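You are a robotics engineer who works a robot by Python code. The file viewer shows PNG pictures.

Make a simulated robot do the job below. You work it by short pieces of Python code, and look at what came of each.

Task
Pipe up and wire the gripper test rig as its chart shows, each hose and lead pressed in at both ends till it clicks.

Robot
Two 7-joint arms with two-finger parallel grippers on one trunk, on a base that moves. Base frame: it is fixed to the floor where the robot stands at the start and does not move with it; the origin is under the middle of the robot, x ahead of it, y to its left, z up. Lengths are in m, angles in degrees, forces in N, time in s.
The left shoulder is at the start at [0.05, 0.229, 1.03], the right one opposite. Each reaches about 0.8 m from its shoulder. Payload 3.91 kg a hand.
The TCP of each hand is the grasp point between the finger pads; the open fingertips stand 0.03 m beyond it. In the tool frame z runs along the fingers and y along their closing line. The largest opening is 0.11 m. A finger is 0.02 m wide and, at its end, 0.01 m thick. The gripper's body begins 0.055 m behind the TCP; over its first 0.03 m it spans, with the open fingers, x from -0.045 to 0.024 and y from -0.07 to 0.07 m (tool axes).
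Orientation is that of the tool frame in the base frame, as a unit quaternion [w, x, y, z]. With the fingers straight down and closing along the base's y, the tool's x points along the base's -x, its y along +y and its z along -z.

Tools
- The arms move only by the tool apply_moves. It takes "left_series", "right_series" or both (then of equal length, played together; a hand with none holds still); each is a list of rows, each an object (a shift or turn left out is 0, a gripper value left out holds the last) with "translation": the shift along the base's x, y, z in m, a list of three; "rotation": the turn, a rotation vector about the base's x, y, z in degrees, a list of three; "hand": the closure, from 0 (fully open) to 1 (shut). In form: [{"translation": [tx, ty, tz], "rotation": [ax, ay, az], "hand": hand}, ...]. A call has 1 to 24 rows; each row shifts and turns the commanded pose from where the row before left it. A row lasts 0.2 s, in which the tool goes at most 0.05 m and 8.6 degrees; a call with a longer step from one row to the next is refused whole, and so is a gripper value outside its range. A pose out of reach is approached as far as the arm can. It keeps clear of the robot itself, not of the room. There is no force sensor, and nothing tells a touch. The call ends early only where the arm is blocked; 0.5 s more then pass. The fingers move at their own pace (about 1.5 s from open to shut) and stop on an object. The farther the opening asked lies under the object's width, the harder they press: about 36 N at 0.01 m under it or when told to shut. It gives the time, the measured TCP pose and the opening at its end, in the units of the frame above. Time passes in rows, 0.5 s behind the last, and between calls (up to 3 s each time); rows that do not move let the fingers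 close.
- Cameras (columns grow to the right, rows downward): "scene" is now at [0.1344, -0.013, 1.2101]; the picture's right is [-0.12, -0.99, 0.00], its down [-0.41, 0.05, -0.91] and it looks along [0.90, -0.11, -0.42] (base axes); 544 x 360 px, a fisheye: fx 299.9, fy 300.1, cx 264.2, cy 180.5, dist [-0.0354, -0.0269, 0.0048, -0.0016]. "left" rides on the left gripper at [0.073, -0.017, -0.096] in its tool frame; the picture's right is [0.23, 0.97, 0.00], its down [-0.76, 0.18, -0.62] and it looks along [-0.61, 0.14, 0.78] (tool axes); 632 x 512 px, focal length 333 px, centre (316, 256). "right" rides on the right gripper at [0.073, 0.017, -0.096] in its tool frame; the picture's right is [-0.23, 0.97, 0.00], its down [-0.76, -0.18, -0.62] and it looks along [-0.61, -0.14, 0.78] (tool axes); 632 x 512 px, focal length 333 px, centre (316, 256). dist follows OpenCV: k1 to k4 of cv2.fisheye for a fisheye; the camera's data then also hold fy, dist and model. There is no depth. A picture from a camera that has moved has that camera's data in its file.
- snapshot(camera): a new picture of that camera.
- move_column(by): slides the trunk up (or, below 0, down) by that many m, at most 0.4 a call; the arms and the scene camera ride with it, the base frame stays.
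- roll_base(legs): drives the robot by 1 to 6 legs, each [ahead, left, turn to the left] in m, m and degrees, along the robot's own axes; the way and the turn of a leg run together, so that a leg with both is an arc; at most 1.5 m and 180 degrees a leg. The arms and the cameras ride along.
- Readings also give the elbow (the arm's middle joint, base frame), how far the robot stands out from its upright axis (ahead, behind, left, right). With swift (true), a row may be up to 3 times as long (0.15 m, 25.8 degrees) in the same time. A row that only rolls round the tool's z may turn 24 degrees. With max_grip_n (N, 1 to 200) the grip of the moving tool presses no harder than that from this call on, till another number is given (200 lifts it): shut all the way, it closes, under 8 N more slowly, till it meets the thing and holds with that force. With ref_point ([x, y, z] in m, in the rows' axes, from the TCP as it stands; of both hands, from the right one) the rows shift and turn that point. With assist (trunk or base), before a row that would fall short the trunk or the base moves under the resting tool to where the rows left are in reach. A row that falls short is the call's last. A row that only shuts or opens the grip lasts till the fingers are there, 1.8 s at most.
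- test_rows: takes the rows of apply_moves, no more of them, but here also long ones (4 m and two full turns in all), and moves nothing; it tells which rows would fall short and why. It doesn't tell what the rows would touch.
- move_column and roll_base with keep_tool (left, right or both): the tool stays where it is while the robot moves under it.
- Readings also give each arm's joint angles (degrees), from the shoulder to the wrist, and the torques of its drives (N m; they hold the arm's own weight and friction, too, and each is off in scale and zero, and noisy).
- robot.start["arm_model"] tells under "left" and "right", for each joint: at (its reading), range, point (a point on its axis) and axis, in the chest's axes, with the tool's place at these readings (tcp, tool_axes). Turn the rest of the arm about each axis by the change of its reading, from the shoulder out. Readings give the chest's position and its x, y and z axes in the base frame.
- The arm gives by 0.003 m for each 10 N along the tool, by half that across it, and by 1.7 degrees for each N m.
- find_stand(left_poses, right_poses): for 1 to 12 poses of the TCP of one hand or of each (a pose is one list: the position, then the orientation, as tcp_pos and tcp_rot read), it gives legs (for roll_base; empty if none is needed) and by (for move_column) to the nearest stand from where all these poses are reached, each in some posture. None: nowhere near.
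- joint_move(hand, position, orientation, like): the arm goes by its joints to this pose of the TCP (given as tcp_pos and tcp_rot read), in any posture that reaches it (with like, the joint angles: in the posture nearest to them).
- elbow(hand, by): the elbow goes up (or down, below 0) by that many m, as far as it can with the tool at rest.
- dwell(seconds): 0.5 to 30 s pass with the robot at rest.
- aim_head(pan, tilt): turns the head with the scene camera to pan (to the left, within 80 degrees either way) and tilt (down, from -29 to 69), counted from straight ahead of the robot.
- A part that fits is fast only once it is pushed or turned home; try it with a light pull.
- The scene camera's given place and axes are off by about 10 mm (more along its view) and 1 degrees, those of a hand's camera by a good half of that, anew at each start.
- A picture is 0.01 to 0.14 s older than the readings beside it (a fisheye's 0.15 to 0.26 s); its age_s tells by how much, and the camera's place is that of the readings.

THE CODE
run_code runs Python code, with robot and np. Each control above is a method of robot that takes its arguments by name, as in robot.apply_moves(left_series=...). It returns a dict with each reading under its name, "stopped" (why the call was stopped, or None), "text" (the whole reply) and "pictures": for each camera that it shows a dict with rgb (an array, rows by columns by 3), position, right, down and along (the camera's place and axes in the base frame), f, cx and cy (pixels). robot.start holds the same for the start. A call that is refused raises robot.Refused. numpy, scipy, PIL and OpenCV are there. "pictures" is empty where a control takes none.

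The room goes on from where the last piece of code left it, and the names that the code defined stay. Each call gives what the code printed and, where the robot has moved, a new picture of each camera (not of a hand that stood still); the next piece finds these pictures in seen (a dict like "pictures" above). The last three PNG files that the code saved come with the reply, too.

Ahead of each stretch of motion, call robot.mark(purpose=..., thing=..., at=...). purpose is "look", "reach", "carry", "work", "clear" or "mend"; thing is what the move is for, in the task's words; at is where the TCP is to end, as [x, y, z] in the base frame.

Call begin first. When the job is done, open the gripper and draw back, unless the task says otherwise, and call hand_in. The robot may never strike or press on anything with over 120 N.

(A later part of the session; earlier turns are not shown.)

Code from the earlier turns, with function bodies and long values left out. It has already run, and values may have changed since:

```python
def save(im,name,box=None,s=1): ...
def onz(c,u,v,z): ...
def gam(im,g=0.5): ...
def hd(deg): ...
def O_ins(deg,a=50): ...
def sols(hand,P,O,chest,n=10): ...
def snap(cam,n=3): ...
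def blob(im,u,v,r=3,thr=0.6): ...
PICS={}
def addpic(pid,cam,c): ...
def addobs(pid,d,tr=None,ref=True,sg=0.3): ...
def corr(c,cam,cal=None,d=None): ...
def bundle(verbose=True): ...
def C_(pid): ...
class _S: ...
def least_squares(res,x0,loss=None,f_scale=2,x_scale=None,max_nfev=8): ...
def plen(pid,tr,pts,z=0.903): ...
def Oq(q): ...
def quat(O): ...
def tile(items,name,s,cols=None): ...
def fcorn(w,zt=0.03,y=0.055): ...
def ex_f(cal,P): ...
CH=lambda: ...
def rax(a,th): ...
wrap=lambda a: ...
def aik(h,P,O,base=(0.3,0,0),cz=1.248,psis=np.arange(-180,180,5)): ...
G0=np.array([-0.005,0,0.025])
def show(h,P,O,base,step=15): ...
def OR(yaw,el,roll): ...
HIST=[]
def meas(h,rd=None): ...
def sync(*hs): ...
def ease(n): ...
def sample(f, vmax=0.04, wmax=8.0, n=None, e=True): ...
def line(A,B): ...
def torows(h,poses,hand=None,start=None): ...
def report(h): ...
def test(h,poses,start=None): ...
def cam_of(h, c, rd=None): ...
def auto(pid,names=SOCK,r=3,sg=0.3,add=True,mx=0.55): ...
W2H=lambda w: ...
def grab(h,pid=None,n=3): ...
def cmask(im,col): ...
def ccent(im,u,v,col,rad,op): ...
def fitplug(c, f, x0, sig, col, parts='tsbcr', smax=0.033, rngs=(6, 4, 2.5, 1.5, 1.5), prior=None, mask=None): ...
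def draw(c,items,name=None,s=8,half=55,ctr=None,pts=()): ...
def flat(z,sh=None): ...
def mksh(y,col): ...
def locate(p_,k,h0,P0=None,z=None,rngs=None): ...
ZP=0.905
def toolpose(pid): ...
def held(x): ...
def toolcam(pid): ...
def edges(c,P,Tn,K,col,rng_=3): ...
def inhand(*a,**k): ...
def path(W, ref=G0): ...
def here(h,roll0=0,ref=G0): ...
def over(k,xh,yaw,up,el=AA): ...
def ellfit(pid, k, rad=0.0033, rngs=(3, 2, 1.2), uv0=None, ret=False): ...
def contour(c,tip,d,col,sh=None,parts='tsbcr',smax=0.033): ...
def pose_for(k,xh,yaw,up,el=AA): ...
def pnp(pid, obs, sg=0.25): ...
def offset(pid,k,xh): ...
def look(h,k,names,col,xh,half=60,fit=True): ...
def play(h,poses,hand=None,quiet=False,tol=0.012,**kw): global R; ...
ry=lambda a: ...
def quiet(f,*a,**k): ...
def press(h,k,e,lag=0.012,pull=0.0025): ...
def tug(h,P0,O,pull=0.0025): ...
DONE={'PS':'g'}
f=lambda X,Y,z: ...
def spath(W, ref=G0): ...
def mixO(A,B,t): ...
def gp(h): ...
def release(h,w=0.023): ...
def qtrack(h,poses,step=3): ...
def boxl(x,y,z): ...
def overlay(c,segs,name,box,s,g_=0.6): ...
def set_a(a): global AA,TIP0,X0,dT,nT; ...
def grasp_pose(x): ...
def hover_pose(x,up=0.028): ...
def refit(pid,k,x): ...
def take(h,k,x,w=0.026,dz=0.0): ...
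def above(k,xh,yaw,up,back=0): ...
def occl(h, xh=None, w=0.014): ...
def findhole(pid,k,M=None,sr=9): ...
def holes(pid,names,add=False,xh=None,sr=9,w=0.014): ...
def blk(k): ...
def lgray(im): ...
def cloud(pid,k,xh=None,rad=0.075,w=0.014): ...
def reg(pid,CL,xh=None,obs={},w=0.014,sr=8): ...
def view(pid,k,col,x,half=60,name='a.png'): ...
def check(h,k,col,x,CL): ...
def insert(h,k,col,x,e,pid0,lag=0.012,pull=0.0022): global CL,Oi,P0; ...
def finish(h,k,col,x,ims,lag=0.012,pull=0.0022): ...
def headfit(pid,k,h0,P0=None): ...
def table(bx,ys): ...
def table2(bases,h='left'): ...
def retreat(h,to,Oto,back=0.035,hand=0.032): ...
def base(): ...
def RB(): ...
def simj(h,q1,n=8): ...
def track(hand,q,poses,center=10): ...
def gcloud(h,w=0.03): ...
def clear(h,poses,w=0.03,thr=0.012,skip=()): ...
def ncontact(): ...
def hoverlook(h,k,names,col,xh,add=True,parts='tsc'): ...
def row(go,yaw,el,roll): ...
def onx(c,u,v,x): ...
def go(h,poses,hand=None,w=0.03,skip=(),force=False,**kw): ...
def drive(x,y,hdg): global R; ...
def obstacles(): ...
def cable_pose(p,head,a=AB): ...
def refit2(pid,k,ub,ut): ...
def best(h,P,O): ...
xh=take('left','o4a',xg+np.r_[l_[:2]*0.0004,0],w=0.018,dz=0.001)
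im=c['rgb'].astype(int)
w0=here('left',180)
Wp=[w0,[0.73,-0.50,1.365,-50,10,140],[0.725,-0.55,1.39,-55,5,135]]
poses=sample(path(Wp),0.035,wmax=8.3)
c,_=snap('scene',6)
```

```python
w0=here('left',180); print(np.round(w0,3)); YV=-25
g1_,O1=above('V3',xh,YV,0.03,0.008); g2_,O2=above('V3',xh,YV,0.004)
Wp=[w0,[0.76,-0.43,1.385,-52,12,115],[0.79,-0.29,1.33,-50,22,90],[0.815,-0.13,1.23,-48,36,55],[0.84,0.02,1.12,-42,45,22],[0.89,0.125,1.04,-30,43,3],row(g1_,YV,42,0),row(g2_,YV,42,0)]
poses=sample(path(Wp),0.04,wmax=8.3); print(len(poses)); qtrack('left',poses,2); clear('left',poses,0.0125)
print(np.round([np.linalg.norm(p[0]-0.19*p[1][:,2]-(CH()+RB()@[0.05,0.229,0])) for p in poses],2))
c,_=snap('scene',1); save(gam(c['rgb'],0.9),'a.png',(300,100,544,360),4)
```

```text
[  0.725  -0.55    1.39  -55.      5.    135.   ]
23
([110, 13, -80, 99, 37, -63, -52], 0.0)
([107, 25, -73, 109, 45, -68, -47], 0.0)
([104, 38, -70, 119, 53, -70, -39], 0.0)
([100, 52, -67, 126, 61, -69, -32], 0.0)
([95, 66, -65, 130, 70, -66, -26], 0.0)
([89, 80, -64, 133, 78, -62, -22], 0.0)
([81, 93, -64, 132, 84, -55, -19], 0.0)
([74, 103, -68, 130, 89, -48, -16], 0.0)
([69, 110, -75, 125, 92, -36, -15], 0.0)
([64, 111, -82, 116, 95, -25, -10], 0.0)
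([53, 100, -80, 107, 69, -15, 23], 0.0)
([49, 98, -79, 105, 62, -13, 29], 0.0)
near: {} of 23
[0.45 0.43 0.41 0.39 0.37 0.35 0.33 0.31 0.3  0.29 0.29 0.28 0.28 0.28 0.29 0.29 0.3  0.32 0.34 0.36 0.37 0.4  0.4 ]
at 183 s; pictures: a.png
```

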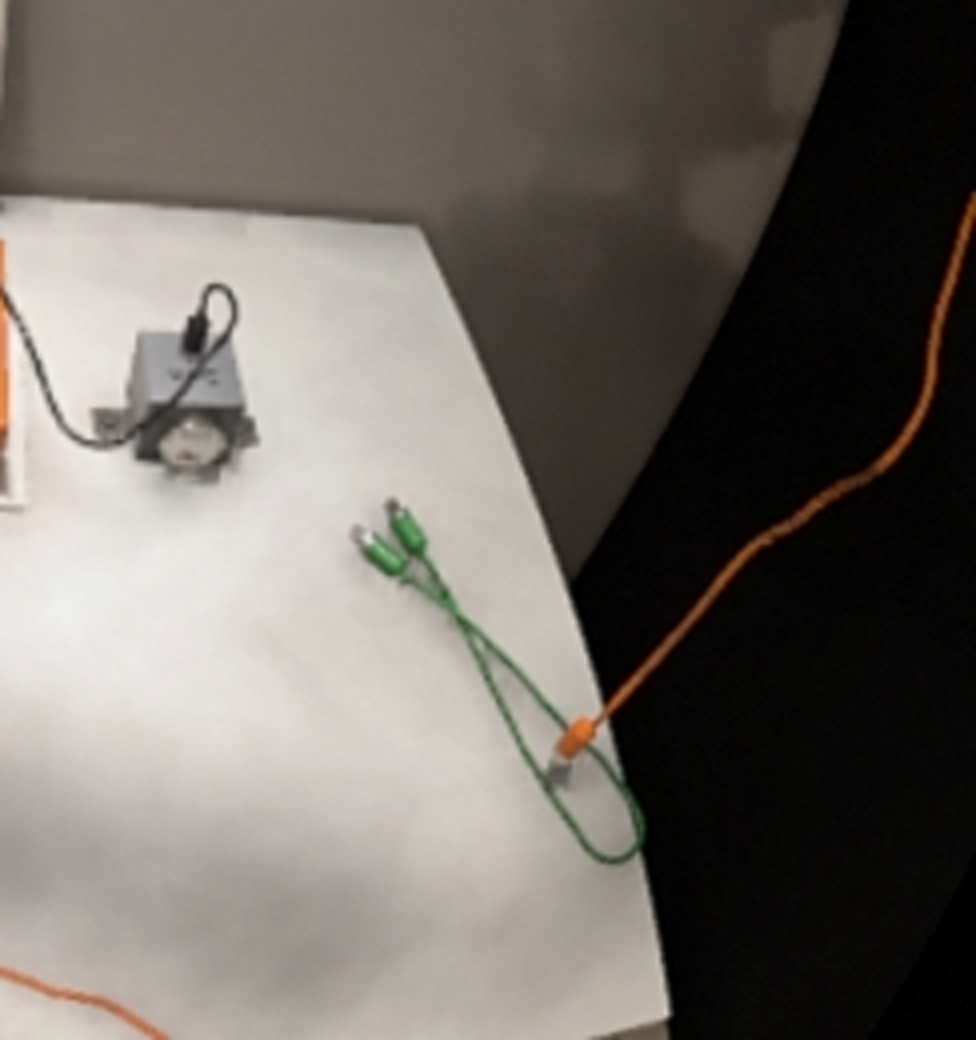

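```python
robot.mark(purpose='carry',thing='orange hose plug to valve 3',at=poses[-1][0].tolist())
print(robot.test_rows(left_series=torows('left',poses))['text'])
play('left',poses[:17])
c,_=snap('scene',2); save(gam(c['rgb'],0.9),'a.png',(100,100,480,360),3)
```

```text
every row is in reach
left t 187.2 tcp [0.8264 0.0369 1.1318] err mm [ 0.2 -0.6 -1. ] deg [-0.15 -0.06  0.35] w 0.0125 q [90, 106, -86, 128, 87, -48, -15]
at 188 s; pictures: scene, left, a.png
```

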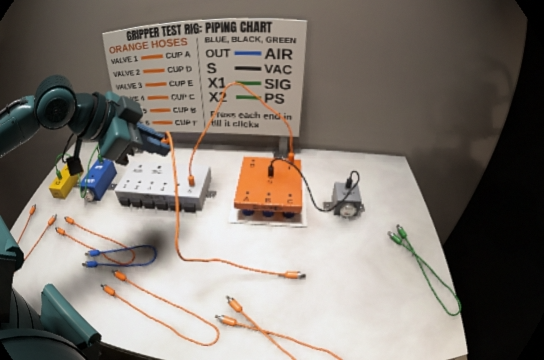

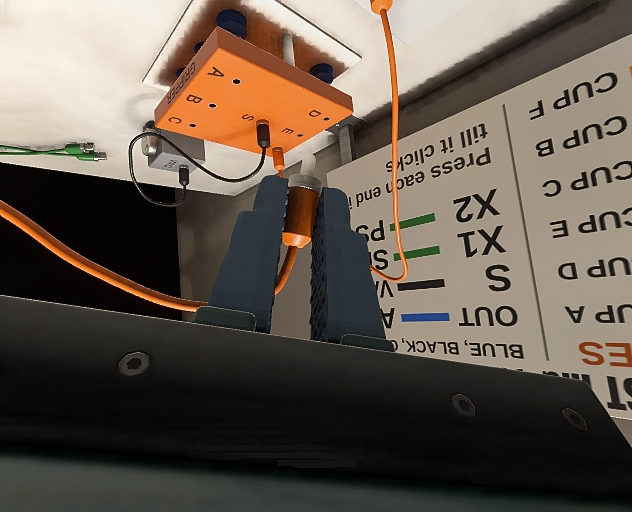

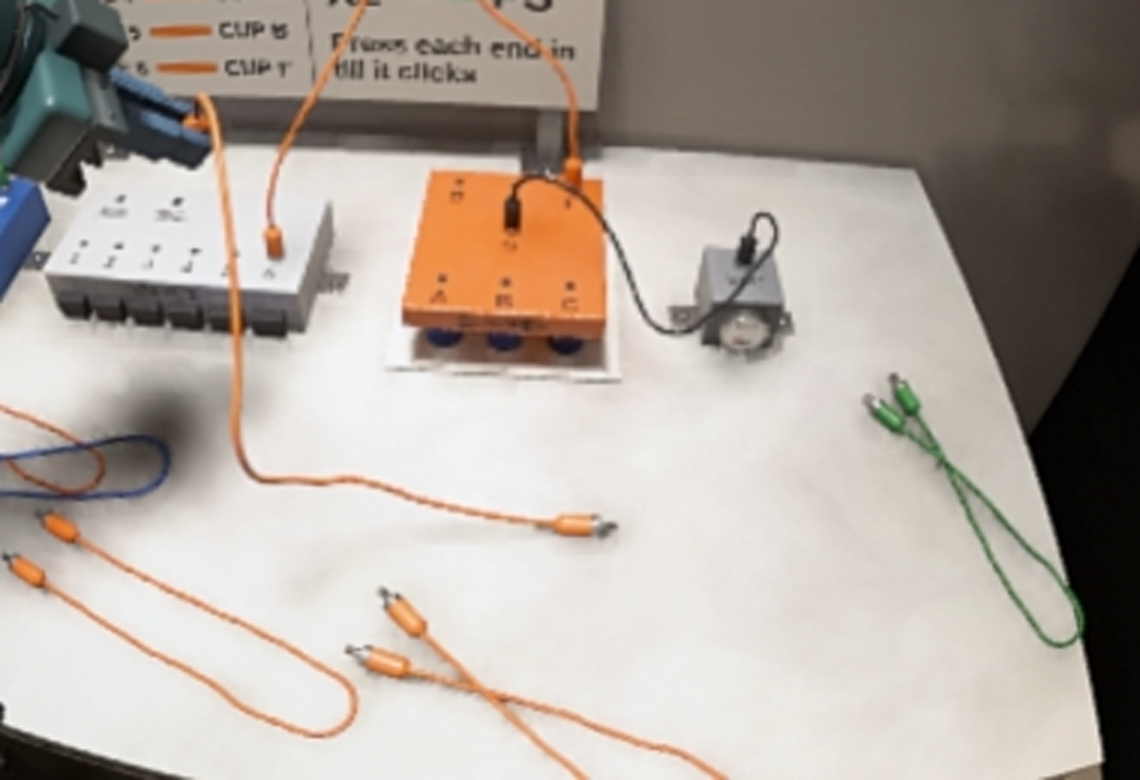

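```python
play('left',poses[17:])
pid,x,e=hoverlook('left','V3',['V3','V2','V4','V5','V1','SIG','AIR'],'o',xh)
```

```text
left t 189.4 tcp [0.9135 0.133  0.9894] err mm [ 1.7  0.1 -0.2] deg [ 0.03 -0.05  0.51] w 0.0125 q [84, 98, -110, 105, 64, -18, 24] 
l81 in hand d,y,n mm [ 41.23   0.2  -24.06] yaw,pitch [ 0.06 -0.03] rms 0.19 35.3
l81 V3:d[-2.4, 3.4] sc0.70 rms0.30 n32; V2:d[-3.2, 3.7] sc1.00 rms0.12 n36; V4:d[-2.0, 3.2] sc1.00 rms0.09 n36; V5:d[-1.5, 3.1] sc1.00 rms0.11 n36; V1:d[-3.7, 3.9] sc1.00 rms0.12 n36; SIG:d[-1.7, 2.3] sc0.76 rms0.11 n6 BAD; AIR:d[-2.4, 2.4] sc0.98 rms0.16 n36
dp [-0.5  0.8 -1.1] {'V3': [-0.0, 0.0], 'V2': [0.1, -0.1], 'V4': [0.0, 0.0], 'V5': [-0.0, -0.0], 'V1': [-0.0, -0.0], 'AIR': [0.0, 0.0]}
tip-hole mm [1.34 1.36 3.11] tool-cmd [ 1.11  0.91 -0.98] axis [ 0.     0.002 -1.   ]
at 190 s; pictures: scene, left, a.png
```

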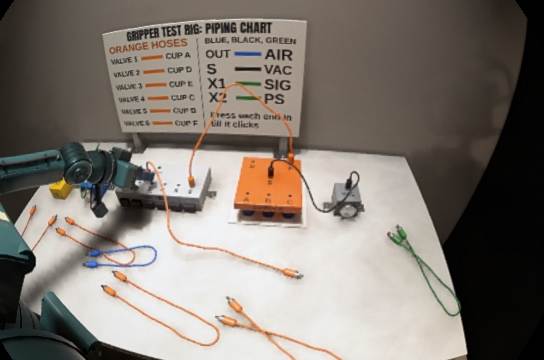

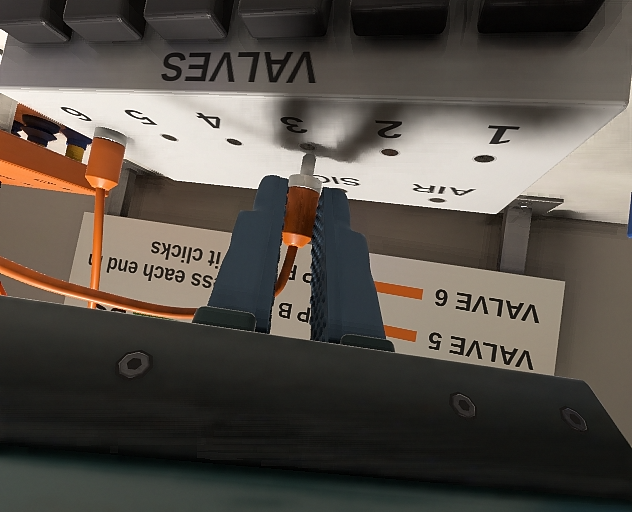

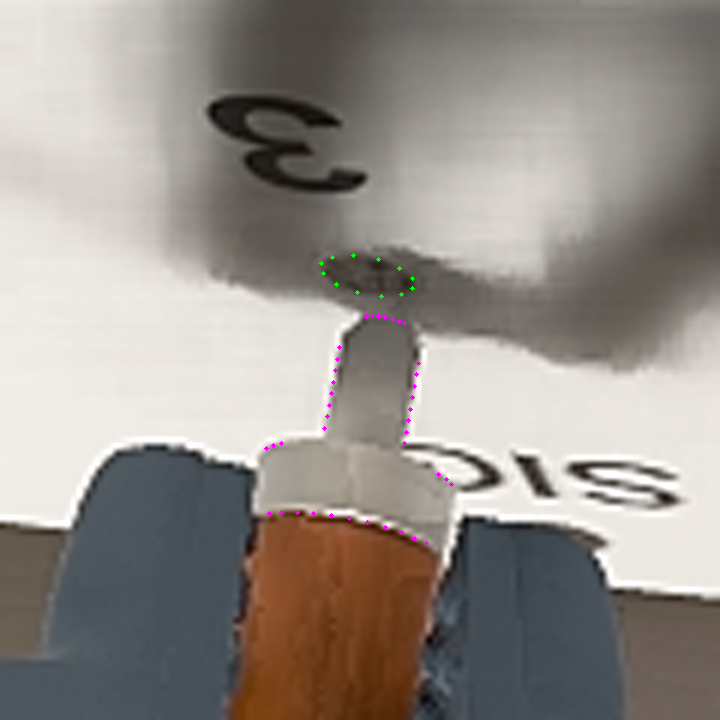

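```python
ok=insert('left','V3','o',x,e,pid,lag=0.011,pull=0.002); print(ok,DONE)
```

```text
left t 190.9 tcp [0.911  0.1318 0.9826] err mm [0.5 0.2 1.6] deg [-0.22 -0.5   0.44] w 0.0125 q [84, 98, -112, 105, 60, -16, 28] 
reg [-0.6  0.7 -0.6] [0.05 0.01 0.01] n 897/955 rms 0.25
slip -0.02 tip-hole mm [-0.33  0.06 -3.27] tool-cmd [0.58 1.09 1.09] axis [ 0.006  0.001 -1.   ]
left t 191.7 tcp [0.9103 0.1316 0.9746] err mm [-0.2  0.   9.3] deg [-0.16 -1.7   0.53] w 0.0125 q [84, 97, -114, 104, 54, -15, 33] 
[-1.64, -0.13, -0.36, 1.79, 0.4, -1.24, 0.08]
reg [0.2 0.6 0.2] [-0.   -0.    0.01] n 797/842 rms 0.20
slip -0.10 tip-hole mm [ -0.04   0.06 -10.8 ] tool-cmd [0.45 0.78 9.03] axis [ 0.015  0.006 -1.   ]
left t 192.6 tcp [0.9114 0.1323 0.9757] err mm [ 0.9  0.7 -2.6] deg [0.42 0.49 0.74] w 0.0125 q [83, 97, -112, 104, 59, -17, 29] 
[5.7, 1.31, 9.75, 1.21, -0.02, 1.35, 0.01]
reg [-0.5  0.3 -0.6] [-0. -0.  0.] n 797/838 rms 0.22
slip -0.10 tip-hole mm [ -0.13   0.08 -10.78] tool-cmd [ 1.26  0.63 -3.42] axis [-0.008  0.008 -1.   ]
HOLDS
True {'PS': 'g', 'X2': 'g', 'F': 'o', 'V6': 'o', 'VAC': 'k', 'S': 'k', 'V3': 'o'}
at 193 s; pictures: scene, left, a.png
```

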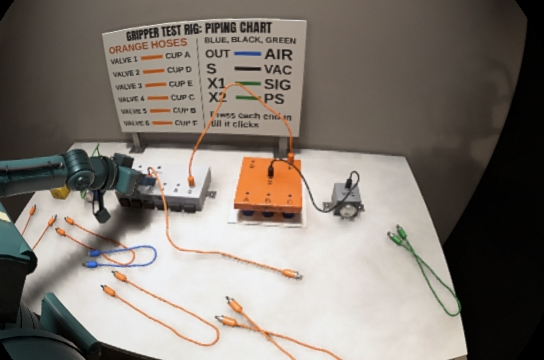

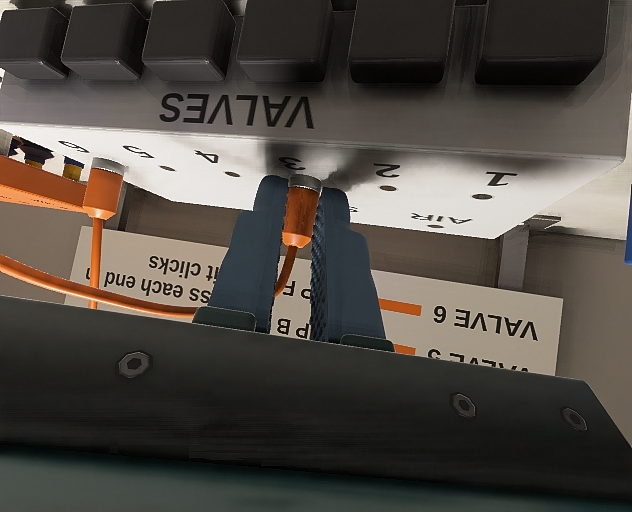

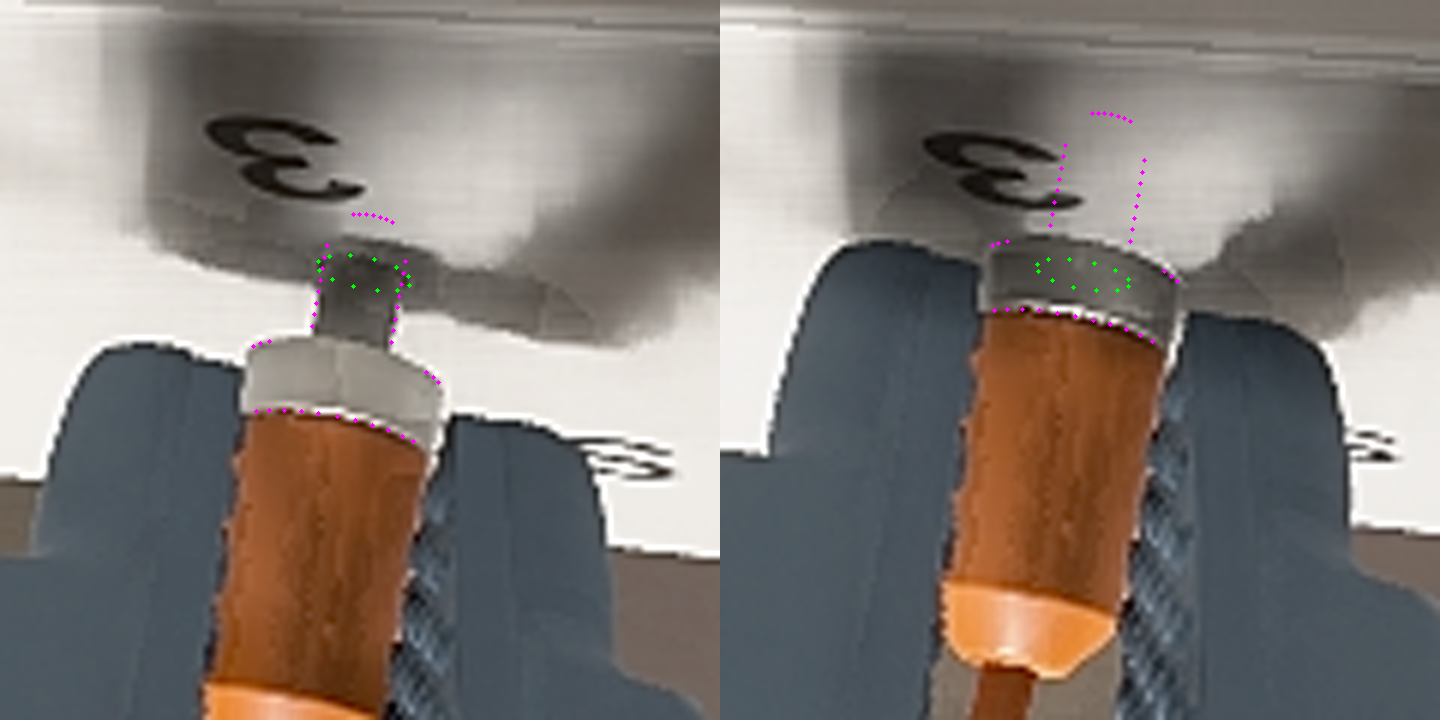

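```python
def sceneplug(ub,ut,k='o',show=True):
    c,_=snap('scene',5); cs=corr(c,'scene'); pb=onz(cs,*ub,ZP); pt=onz(cs,*ut,ZP); h0=np.degrees(np.arctan2(*(pt-pb)[1::-1]))
    col=k; P0=pb
    cc=ccent(cs['rgb'],*ub,col,0,5) if col!='k' else None
    if cc is not None: P0=onz(cs,*cc,ZP)
    x,info=fitplug(cs,flat(ZP),[P0[0],P0[1],h0],np.array([.005,.005,15]),col,rngs=(2.5,2,1.2,1.2))
    tip,d,sh=flat(ZP)(x)
    if show: draw(cs,[(tip,d,col)],'a.png',12,30)
    print('init',np.round(P0,4),round(h0,1),'fit',np.round(x,4),info['rms'],info['n']); return x
xg=sceneplug((290,274),(301,277))
set_a(50); Ph,Oh=hover_pose(xg); g,O=gp('left')
poses=sample(spath([(g,O),(g-O[:,2]*0.05+[0,0,0.003],O),(np.array([0.85,0.09,1.06]),mixO(O,Oh,0.25)),(np.array([0.78,-0.08,1.03]),mixO(O,Oh,0.7)),(Ph+[0,0.01,0.025],mixO(O,Oh,0.97)),(Ph,Oh)]),0.04)
print(len(poses)); qtrack('left',poses,2); clear('left',poses,0.03); print(robot.test_rows(left_series=torows('left',poses))['text'])
print(np.round([np.linalg.norm(p[0]-0.19*p[1][:,2]-(CH()+RB()@[0.05,0.229,0])) for p in poses],2))
```

```text
init [ 0.7398 -0.197   0.905 ] -106.6 fit [   0.7411   -0.1996 -115.2356] 0.32 64.1
19
([62, 107, -89, 113, 69, -17, 22], 0.0)
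([58, 109, -75, 119, 83, -34, 28], 0.0)
([58, 106, -65, 121, 90, -50, 41], 0.0)
([56, 100, -60, 120, 94, -61, 55], 0.0)
([55, 91, -56, 119, 98, -69, 71], 0.0)
([55, 82, -55, 117, 101, -73, 86], 0.0)
([54, 74, -57, 114, 104, -71, 98], 0.0)
([50, 67, -58, 111, 106, -65, 109], 0.0)
([42, 59, -57, 104, 108, -59, 113], 0.0)
([38, 56, -55, 102, 108, -59, 112], 0.0)
near: {('fing', 'plugV3'): (9.6, 0)} of 19
every row is in reach
[0.39 0.37 0.35 0.34 0.34 0.34 0.34 0.34 0.34 0.34 0.35 0.35 0.36 0.37 0.37 0.38 0.39 0.41 0.42]
at 193 s; pictures: scene, a.png
```

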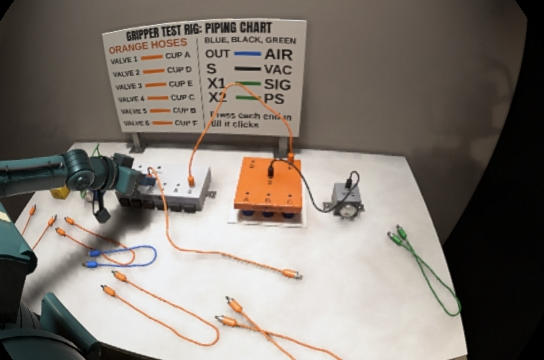

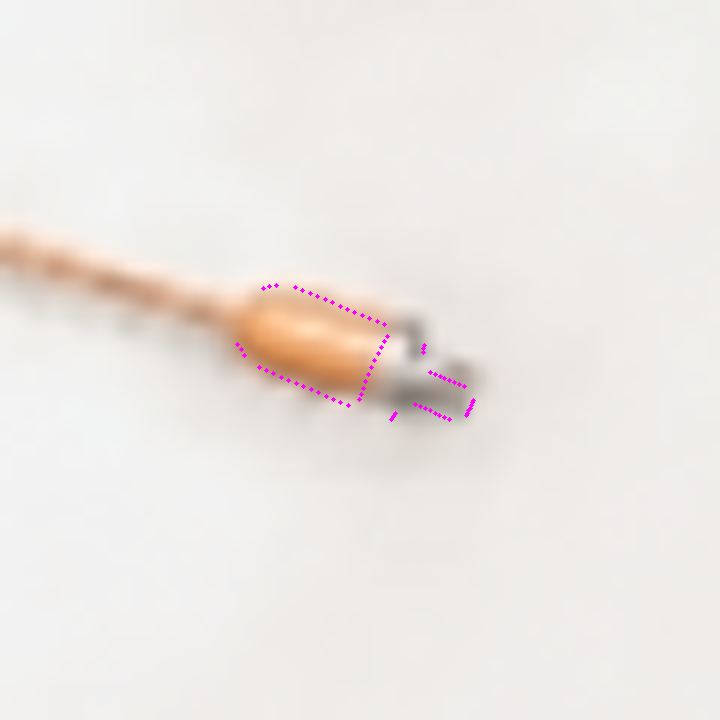

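```python
xg[2]=-111; Ph,Oh=hover_pose(xg)
poses=sample(spath([(g,O),(g-O[:,2]*0.05+[0,0,0.003],O),(np.array([0.85,0.09,1.06]),mixO(O,Oh,0.25)),(np.array([0.78,-0.08,1.03]),mixO(O,Oh,0.7)),(Ph+[0,0.01,0.025],mixO(O,Oh,0.97)),(Ph,Oh)]),0.04)
release('left')
robot.mark(purpose='reach',thing='other plug of the valve 3 hose',at=grasp_pose(xg)[0].tolist())
play('left',poses,hand=[None,None]+[W2H(0.032)]*(len(poses)-2))
pid=grab('left'); xg,info=refit(pid,'o4b',xg)
```

```text
left t 197.4 tcp [ 0.7472 -0.1836  0.9513] err mm [ 0.1  0.4 -1.9] deg [ 0.34  0.64 -0.45] w 0.0321 q [67, 62, -95, 103, 125, -40, 106] 
o4b [   0.7397   -0.2001 -107.1605] rms 0.21 n 72.0
at 197 s; pictures: scene, left, a.png
```

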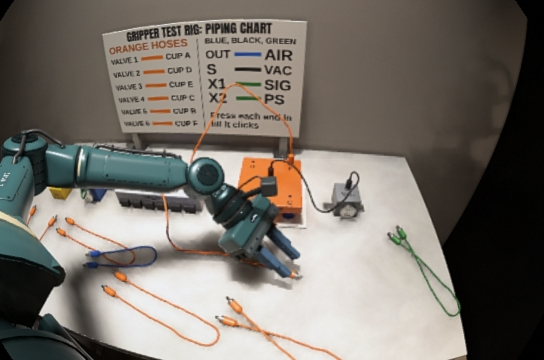

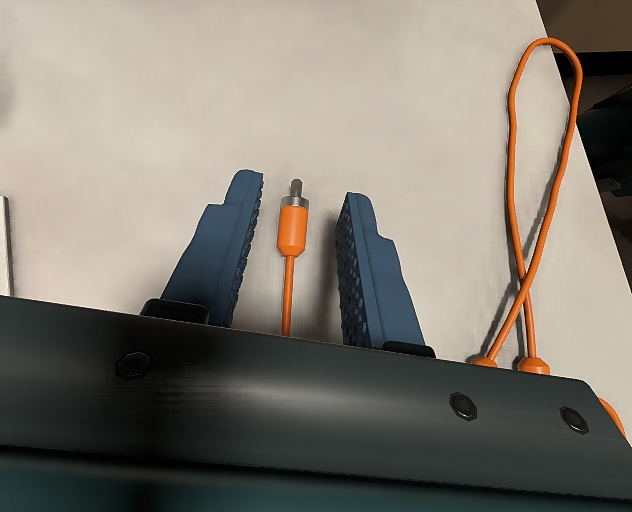

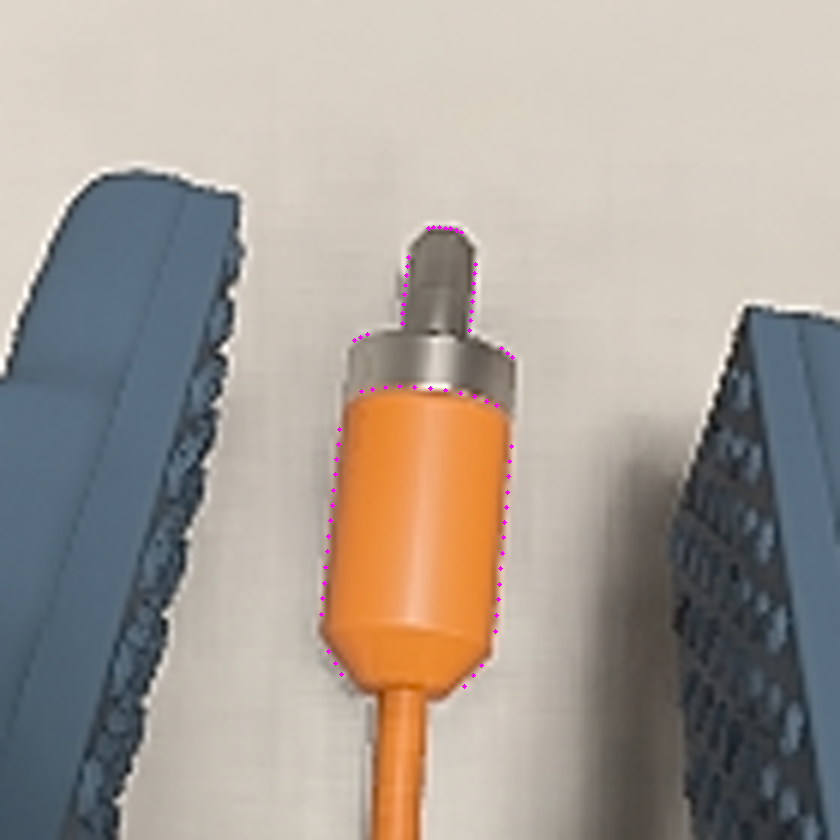

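```python
xh=take('left','o4b',xg,dz=0.001); print(xh,ncontact()); xh[2]=0.5*(xh[2]+ncontact())
g,O=gp('left'); YE=-35
g1_,O1=above('E',xh,YE,0.03,0.012); g2_,O2=above('E',xh,YE,0.004)
poses=sample(spath([(g,O),(g+[0.006,0.008,0.04],mixO(O,O2,0.05)),(np.array([0.82,-0.13,1.03]),mixO(O,O2,0.5)),(np.array([0.92,-0.10,1.055]),mixO(O,O2,0.93)),(g1_,O1),(g2_,O2)]),0.04)
print(len(poses)); qtrack('left',poses,3); clear('left',poses,0.0125)
```

```text
left t 199.1 tcp [ 0.7437 -0.1835  0.9277] err mm [-1.   0.6  1.5] deg [-0.22  0.11 -0.21] w 0.0125 q [64, 62, -95, 103, 124, -34, 106] 
l86 in hand d,y,n mm [ 43.33  -0.32 -22.3 ] yaw,pitch [-0.89 -0.29] rms 0.25 40.0
nominal [ 43.3   0.  -20.2]
[ 0.0433 -0.0003 -0.0223 -0.891  -0.2876] -0.021307841611602672
20
([58, 65, -73, 110, 105, -53, 112], 0.0)
([61, 66, -66, 111, 97, -66, 101], 0.0)
([66, 67, -66, 112, 89, -72, 85], 0.0)
([69, 68, -68, 114, 80, -71, 68], 0.0)
([69, 70, -69, 113, 69, -66, 49], 0.0)
([66, 59, -68, 96, 61, -57, 31], 0.0)
([62, 52, -67, 86, 57, -52, 26], 0.0)
near: {} of 20
at 199 s; pictures: scene, left, a.png
```

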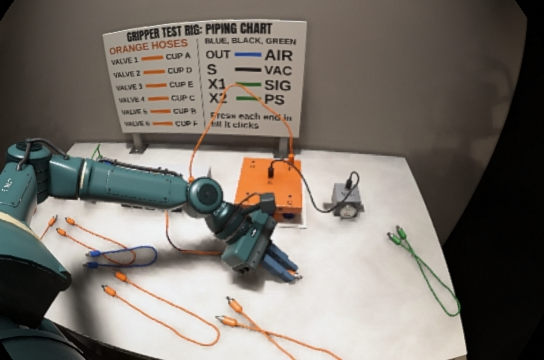

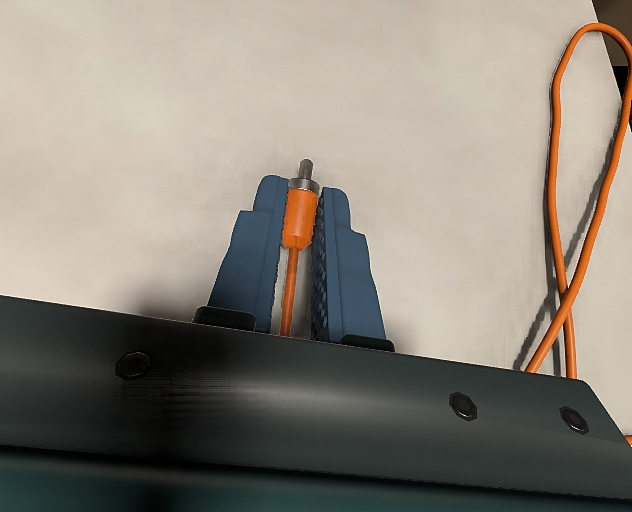

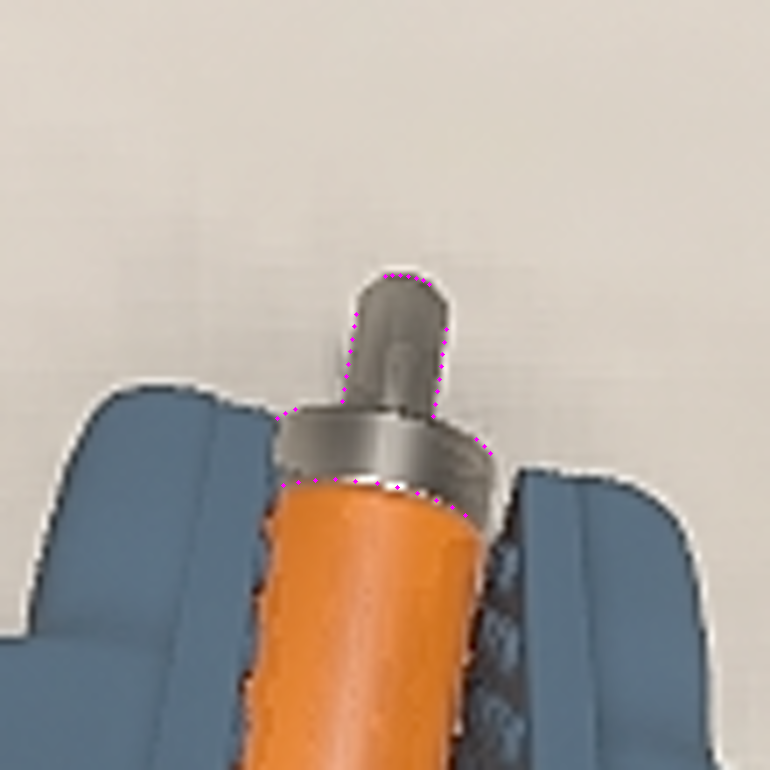

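```python
robot.mark(purpose='carry',thing='valve 3 hose plug to cup E',at=poses[-1][0].tolist())
go('left',poses,w=0.0125)
pid,x,e=hoverlook('left','E',['E','D','A','B'],'o',xh)
```

```text
q [69, 68, -68, 113, 83, -72, 74] [62, 52, -67, 86, 57, -52, 26] max err 0.0
near: {} of 20
left t 203.8 tcp [ 0.9941 -0.143   1.0037] err mm [ 1.5  0.8 -2.7] deg [ 0.24 -0.4   0.33] w 0.0124 q [85, 53, -101, 86, 64, -40, 37] 
l87 in hand d,y,n mm [ 42.78  -0.41 -21.79] yaw,pitch [-1.26 -0.26] rms 0.31 30.4
l87 E:d[-1.2, 1.1] sc0.91 rms0.14 n17; D:d[-2.3, 1.3] sc0.99 rms0.13 n36; A:none; B:none
dp [-0.4  0.7 -0.2] {'E': [-0.1, 0.0], 'D': [0.1, -0.0]}
tip-hole mm [0.93 1.83 1.97] tool-cmd [ 0.66  1.49 -2.59] axis [-0.002 -0.015 -1.   ]
at 204 s; pictures: scene, left, a.png
```

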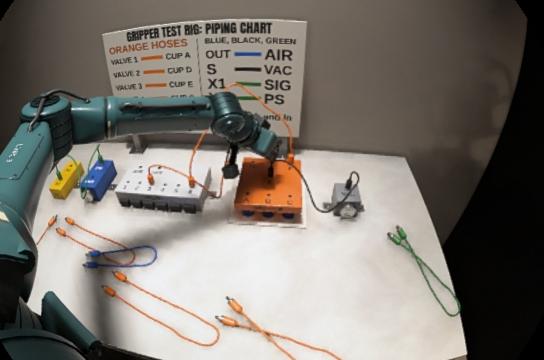

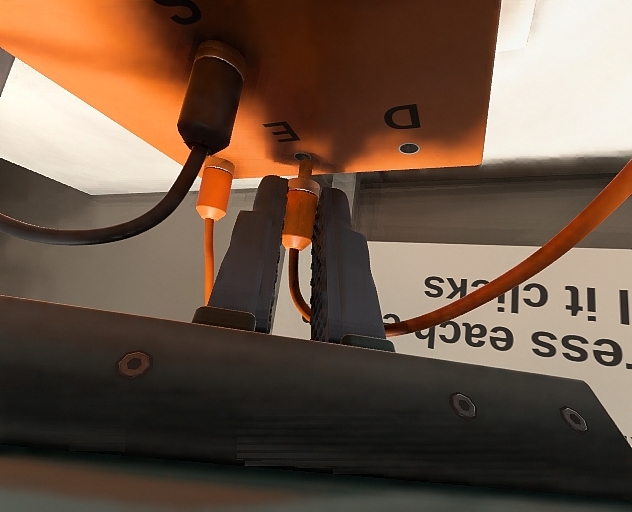

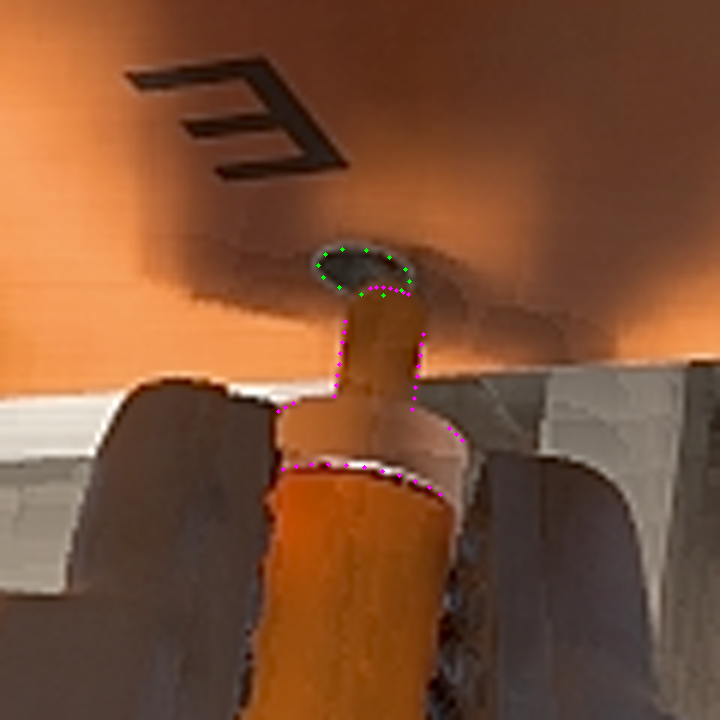

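```python
ok=insert('left','E','o',x,e,pid,lag=0.011,pull=0.002); print(ok,DONE)
```

```text
left t 204.9 tcp [ 0.9922 -0.1454  1.0002] err mm [0.5 0.3 1.3] deg [ 0.14 -0.64  0.62] w 0.0124 q [84, 53, -101, 86, 63, -39, 38] 
reg [ 0.2  1.  -0.5] [ 0.09  0.03 -0.08] n 797/1077 rms 0.38
slip -0.13 tip-hole mm [ 0.21 -0.27 -2.33] tool-cmd [0.75 1.19 0.41] axis [ 0.    -0.015 -1.   ]
left t 205.7 tcp [ 0.9915 -0.1448  0.991 ] err mm [-0.2  0.9  7.8] deg [-0.27 -1.1   0.71] w 0.0124 q [83, 52, -100, 85, 62, -39, 38] 
[5.18, 0.34, 2.81, 0.97, 0.59, -0.3, 0.06]
reg [ 0.2  1.5 -0.5] [-0.03  0.02 -0.19] n 609/1027 rms 0.30
slip -0.21 tip-hole mm [ -0.01  -0.43 -10.65] tool-cmd [0.57 1.06 7.72] axis [-0.002 -0.017 -1.   ]
left t 206.5 tcp [ 0.9918 -0.1446  0.9912] err mm [ 0.1  1.1 -5. ] deg [ 0.25 -0.02  0.29] w 0.0124 q [83, 53, -100, 85, 63, -39, 37] 
[14.63, 1.29, 8.83, 0.63, -0.02, 0.46, 0.0]
reg [ 0.6  0.8 -0.4] [-0.    0.11 -0.27] n 671/1028 rms 0.32
slip -0.20 tip-hole mm [ -0.09  -0.46 -10.61] tool-cmd [ 0.97  1.2  -5.08] axis [-0.011 -0.017 -1.   ]
HOLDS
True {'PS': 'g', 'X2': 'g', 'F': 'o', 'V6': 'o', 'VAC': 'k', 'S': 'k', 'V3': 'o', 'E': 'o'}
at 207 s; pictures: scene, left, a.png
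```

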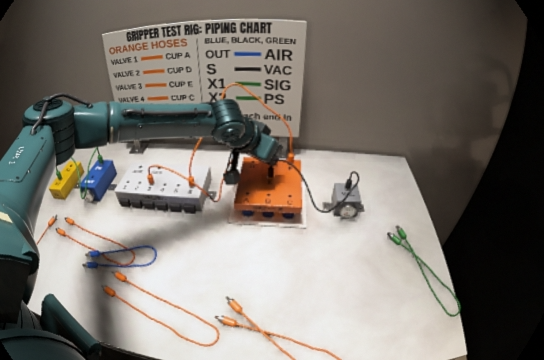

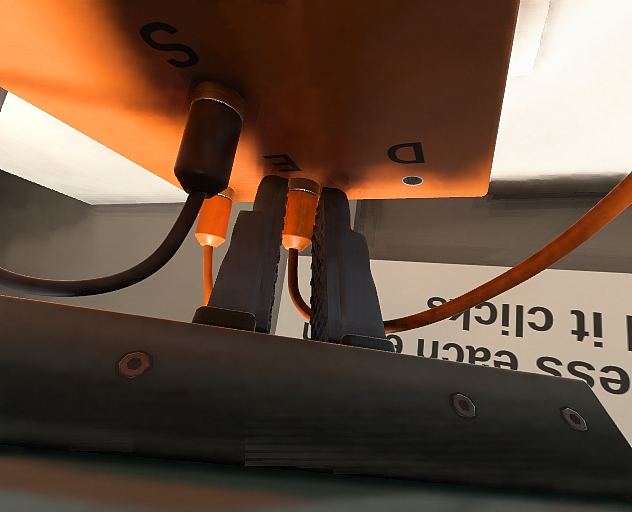

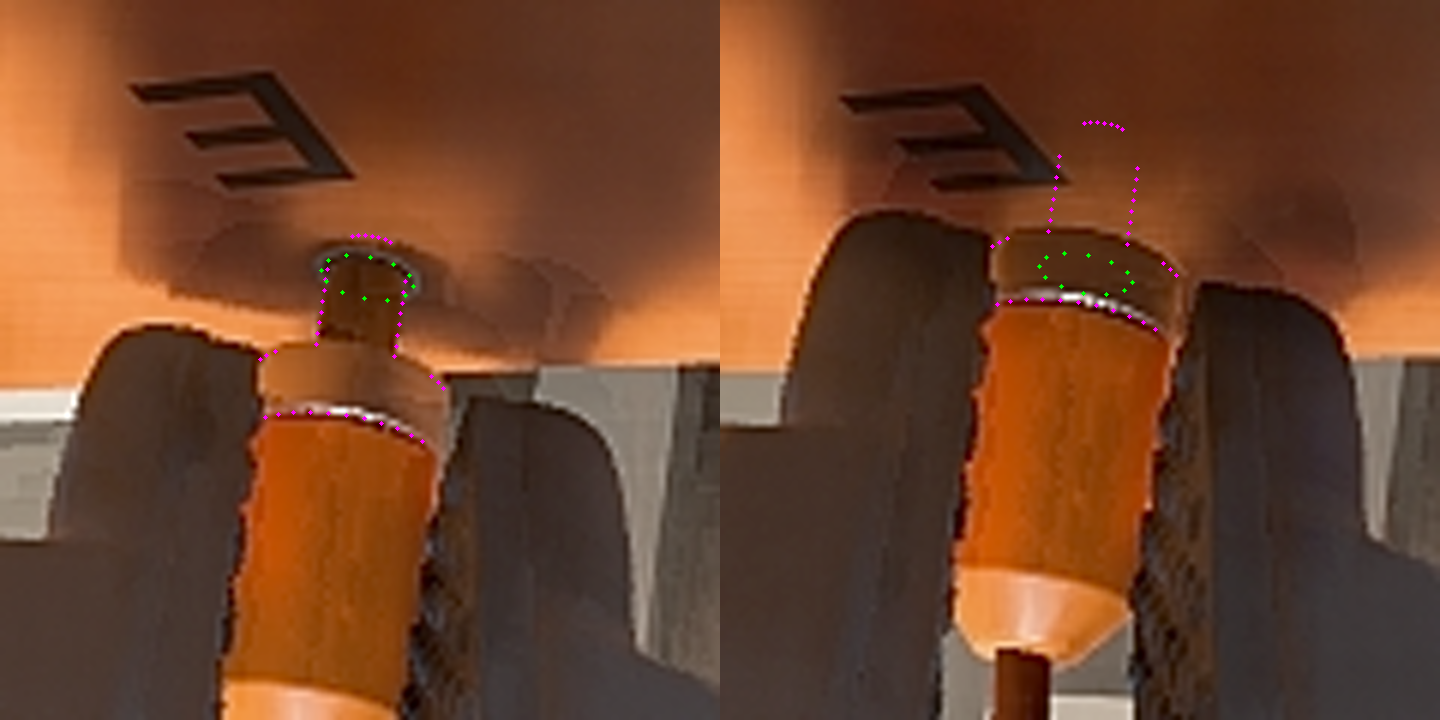

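```python
xa=sceneplug((394.5,238.5),(389.5,233),'g',False); xb=sceneplug((401.5,232.5),(398,226),'g',False)
c,_=snap('scene',8); cs=corr(c,'scene'); draw(cs,[(*flat(ZP)(xa)[:2],'g'),(*flat(ZP)(xb)[:2],'g')],'a.png',14,30)
for a in(50,42,36):
    set_a(a); print(a,best('left',*grasp_pose(xa)),best('left',*grasp_pose(xb)))
def bestb(h,P,O,b):
    s=aik(h,P,O,base=b)
    return np.round(s[np.argmax(s[:,7])]).astype(int) if len(s) else None
for b in[(0.30,-0.05,-24.5),(0.30,0.0,-24.5),(0.30,-0.02,-15)]:
    print(b); set_a(42)
    for k,xx in dict(bl=[0.73,0.23,105],o1=[0.82,0.334,74],o6=[0.8156,0.403,-12],o2=[0.6956,0.127,71],o3=[0.636,-0.0995,75],o3b=[0.666,-0.1075,46],g2t=[0.79,-0.13,-115]).items(): print('  ',k,bestb('left',*grasp_pose(xx),b))
    set_a(50)
    for k,y_ in(('X1',-30),('SIG',-45),('AIR',-10),('OUT',0),('V1',-10),('V5',0),('D',-20),('A',-20),('C',0)):
        g_,O_=above(k,X0,y_,-0.01); print('  ',k,bestb('left',g_-O_@G0,O_,b))
```

```text
init [ 0.8247 -0.4386  0.905 ] 28.4 fit [ 0.8248 -0.4381 39.6005] 0.17 62.7
init [ 0.8416 -0.4573  0.905 ] 11.1 fit [ 0.8403 -0.4578 16.2027] 0.22 70.1
50 None None
42 None None
36 None None
(0.3, -0.05, -24.5)
   bl [  93   64 -130  112   76  -97    1   17  115]
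   o1 [  74   83 -107  108 -136   89  137   26  110]
   o6 [ -22   25   61  101 -123   73  -35   41   35]
   o2 [  92   43 -134  126   68  -98    6   13  115]
   o3 [  93   -4 -127   94  101  -93   13   19  120]
   o3b [  94   -3 -128  103   83  -93   -2   19  120]
   g2t [ 55  47 -72  88 105 -58 114  56  80]
   X1 [ 18  60  24  44  73 -72 -60  42  40]
   SIG [ 23  63 -21  85  78 -54 -20  59  70]
   AIR [ 11  53  -1  96  40 -66  22  48  55]
   OUT [ -9  44  31 102  39 -72  11  42  45]
   V1 [  2  31  22 110  29 -80   5  34  30]
   V5 [ 29  54 -37 111  24 -80  64  33  65]
   D [ 73  39 -84  80  45 -58  57  57  85]
   A [ 54  43 -65 107  30 -77  64  37  70]
   C [  90   18 -110   86   50  -76  105   37  105]
(0.3, 0.0, -24.5)
   bl [  92   55 -129  110   82  -97    6   18  115]
   o1 [  82   75 -116  109 -132   92  144   23  110]
   o6 [ -23   21   56  110 -128   72  -27   34   35]
   o2 [  92   32 -131  121   75  -97    8   16  115]
   o3 [  88   -9 -123   82  100  -99    9   14  115]
   o3b [  90   -8 -124   92   82  -98   -8   15  115]
   g2t [ 64  40 -84  82 -70  53 -64  62  85]
   X1 [  1  68   9  59  94 -58 -47  57  70]
   SIG [ 28  58 -25  87  69 -56 -12  57  65]
   AIR [ 18  51 -11  97  35 -68  29  47  55]
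   OUT [ -4  40  24 107  31 -76  16  37  40]
   V1 [  5  31  13 111  24 -81  13  33  30]
   V5 [ 56  54 -71 107  30 -78  80  37  80]
   D [ 78  30 -91  72  48 -56  61  53  90]
   A [ 78  36 -94 100  38 -70  80  44  90]
   C [  83   10 -100   75   45  -80   98   33   95]
(0.3, -0.02, -15)
   bl [  91   44 -126  103   83  -97    0   18  115]
   o1 [  85   62 -117  102   50  -90  -40   25  110]
   o6 [ -24   38   37  104 -124   61  -17   40   50]
   o2 [  92   25 -129  116   74  -97    1   18  115]
   o3 [  82  -13 -116   78   90 -106    4    9  105]
   o3b [  83  -11 -118   89   72 -104  -15   11  105]
   g2t [ 68  28 -88  73 -66  56 -71  51  85]
   X1 [ 36  52   1  46  70 -69 -53  44  40]
   SIG [ 59  54 -65  77  83 -46 -15  67  80]
   AIR [ 45  53 -48  89  43 -58  36  55  70]
   OUT [ 11  49   1  99  36 -70  22  45  50]
   V1 [ 18  41 -11 104  31 -74  23  40  45]
   V5 [ 74  45 -92 100  36 -70  83  44  90]
   D [ 77  17 -88  62  49 -54  52  40  85]
   A [ 79  26 -95  93  40 -65  75  49  90]
   C [ 75   1 -88  67  35 -81  86  24  80]
at 207 s; pictures: a.png
```

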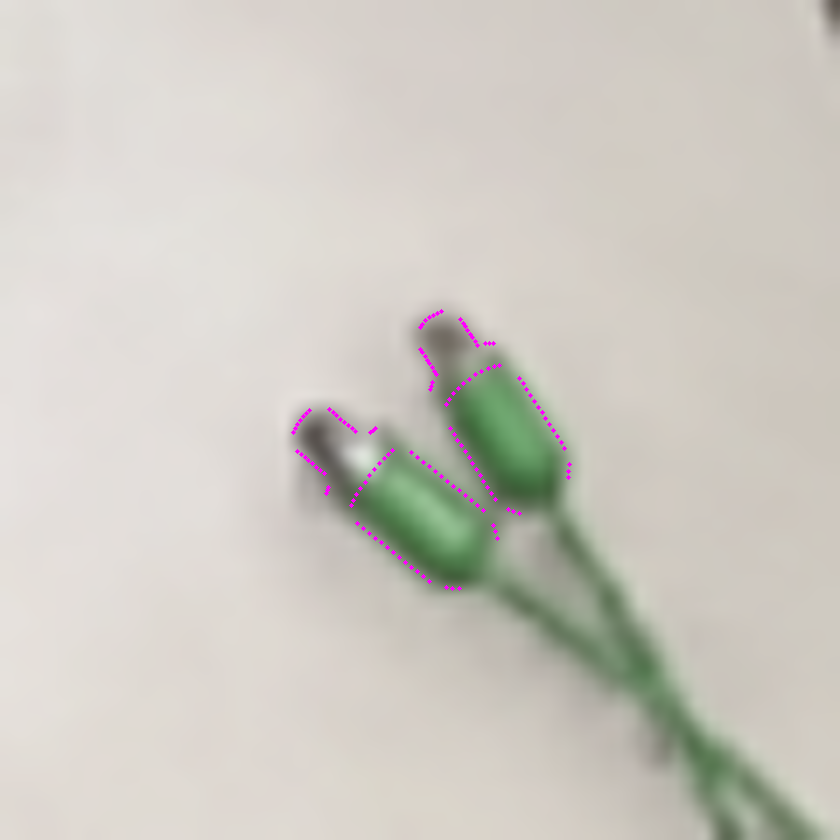

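```python
save(gam(PICS['scene0']['c']['rgb'] if 'c' in PICS['scene0'] else C_('scene0')['rgb'],0.6),'a.png',None,2.4)
save(gam(C_('right0')['rgb'],0.6),'b.png',None,1.5)
print(robot.start['text'][:1500])
for b in[(0.30,-0.22,-24.5),(0.30,-0.25,-24.5),(0.30,-0.28,-24.5),(0.30,-0.2,-35),(0.30,-0.22,-35),(0.30,-0.16,-45)]:
    for a in(42,):
        set_a(a); print(b,a,bestb('left',*grasp_pose(xa),b),bestb('left',*grasp_pose(xb),b))
set_a(50); print(best('right',*grasp_pose(xa)),best('right',*grasp_pose(xb)))
print([ (h[2]['t'],h[2]['robot x, y, heading']) for h in HIST[::12]])
```

```text
t: 0.0
left_tcp_pos: [0.2652, 0.1133, 1.1842]
left_tcp_rot: [0.001, 0.0, 1.0, 0.0]
left_gripper_width: 0.11
left_joint angles: [136.9, 32.0, -75.7, 100.1, -38.9, 115.2, -94.2]
left_joint torques: [7.39, -0.35, 4.6, -3.53, 0.06, 0.04, -0.01]
left_elbow: [0.2338, 0.3772, 1.2315]
right_tcp_pos: [0.3272, -0.1314, 1.2442]
right_tcp_rot: [-0.001, 0.0, 1.0, 0.001]
right_gripper_width: 0.1101
right_joint angles: [156.1, 25.6, -106.9, 77.9, -33.7, 115.2, -123.4]
right_joint torques: [7.56, -0.88, 2.95, -3.35, -0.03, -0.02, -0.03]
right_elbow: [0.1709, -0.343, 1.2893]
trunk travel left (down, up): [-0.25, 0.253]
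robot x, y, heading: [0.0001, -0.0023, -0.0]
stands out: [0.374, 0.295, 0.442, 0.417]
chest position: [-0.0006, 0.0004, 1.0319]
chest axes: [[1.0, 0.0, 0.0], [0.0, 1.0, 0.0], [0.0, 0.0, 1.0]]
head pan, tilt: [-7.1, 24.7]
(0.3, -0.22, -24.5) 42 [ 68 -18 -88  34  34 -98 -61   5  75] [ 67  -8 -88  53  28 -91 -74  15  75]
(0.3, -0.25, -24.5) 42 [  71   -9  -96   50   44 -101  -54   14   85] [ 71  -1 -97  64  36 -92 -67  22  85]
(0.3, -0.28, -24.5) 42 [  81   -4 -113   61   62  -95  -44   19  105] [  79    3 -109   73   47  -88  -59   26  100]
(0.3, -0.2, -35) 42 [  79   -5 -112   48   64  -96  -46   18  105] [  78    3 -108   62   50  -88  -59   26  100]
(0.3, -0.22, -35) 42 [  84   -2 -121   56   73  -92  -41   21  115] [  84    5 -117   69   57  -85  -53   28  110]
(0.3, -0.16, -45) 42 [  85    0 -124   50   79  -91  -41   23  120] [  83    8 -116   64   59  -86  -53   29  110]
[ 68  31 -93  73 -72  27 -42  54  90] [  79   29 -111   81   43  -17 -130   36  105]
[(13.0, [0.2995, -0.1305, 0.0]), (34.4, [0.2994, -0.1305, 0.0]), (42.8, [0.2995, -0.1304, 0.0]), (61.1, [0.2996, -0.1305, 0.0]), (98.2, [0.3571, -0.1219, 9.9]), (131.0, [0.2981, -0.1595, -24.9]), (158.9, [0.2981, -0.1595, -24.9]), (189.4, [0.2981, -0.1595, -24.9])]
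at 207 s; pictures: a.png, b.png
```

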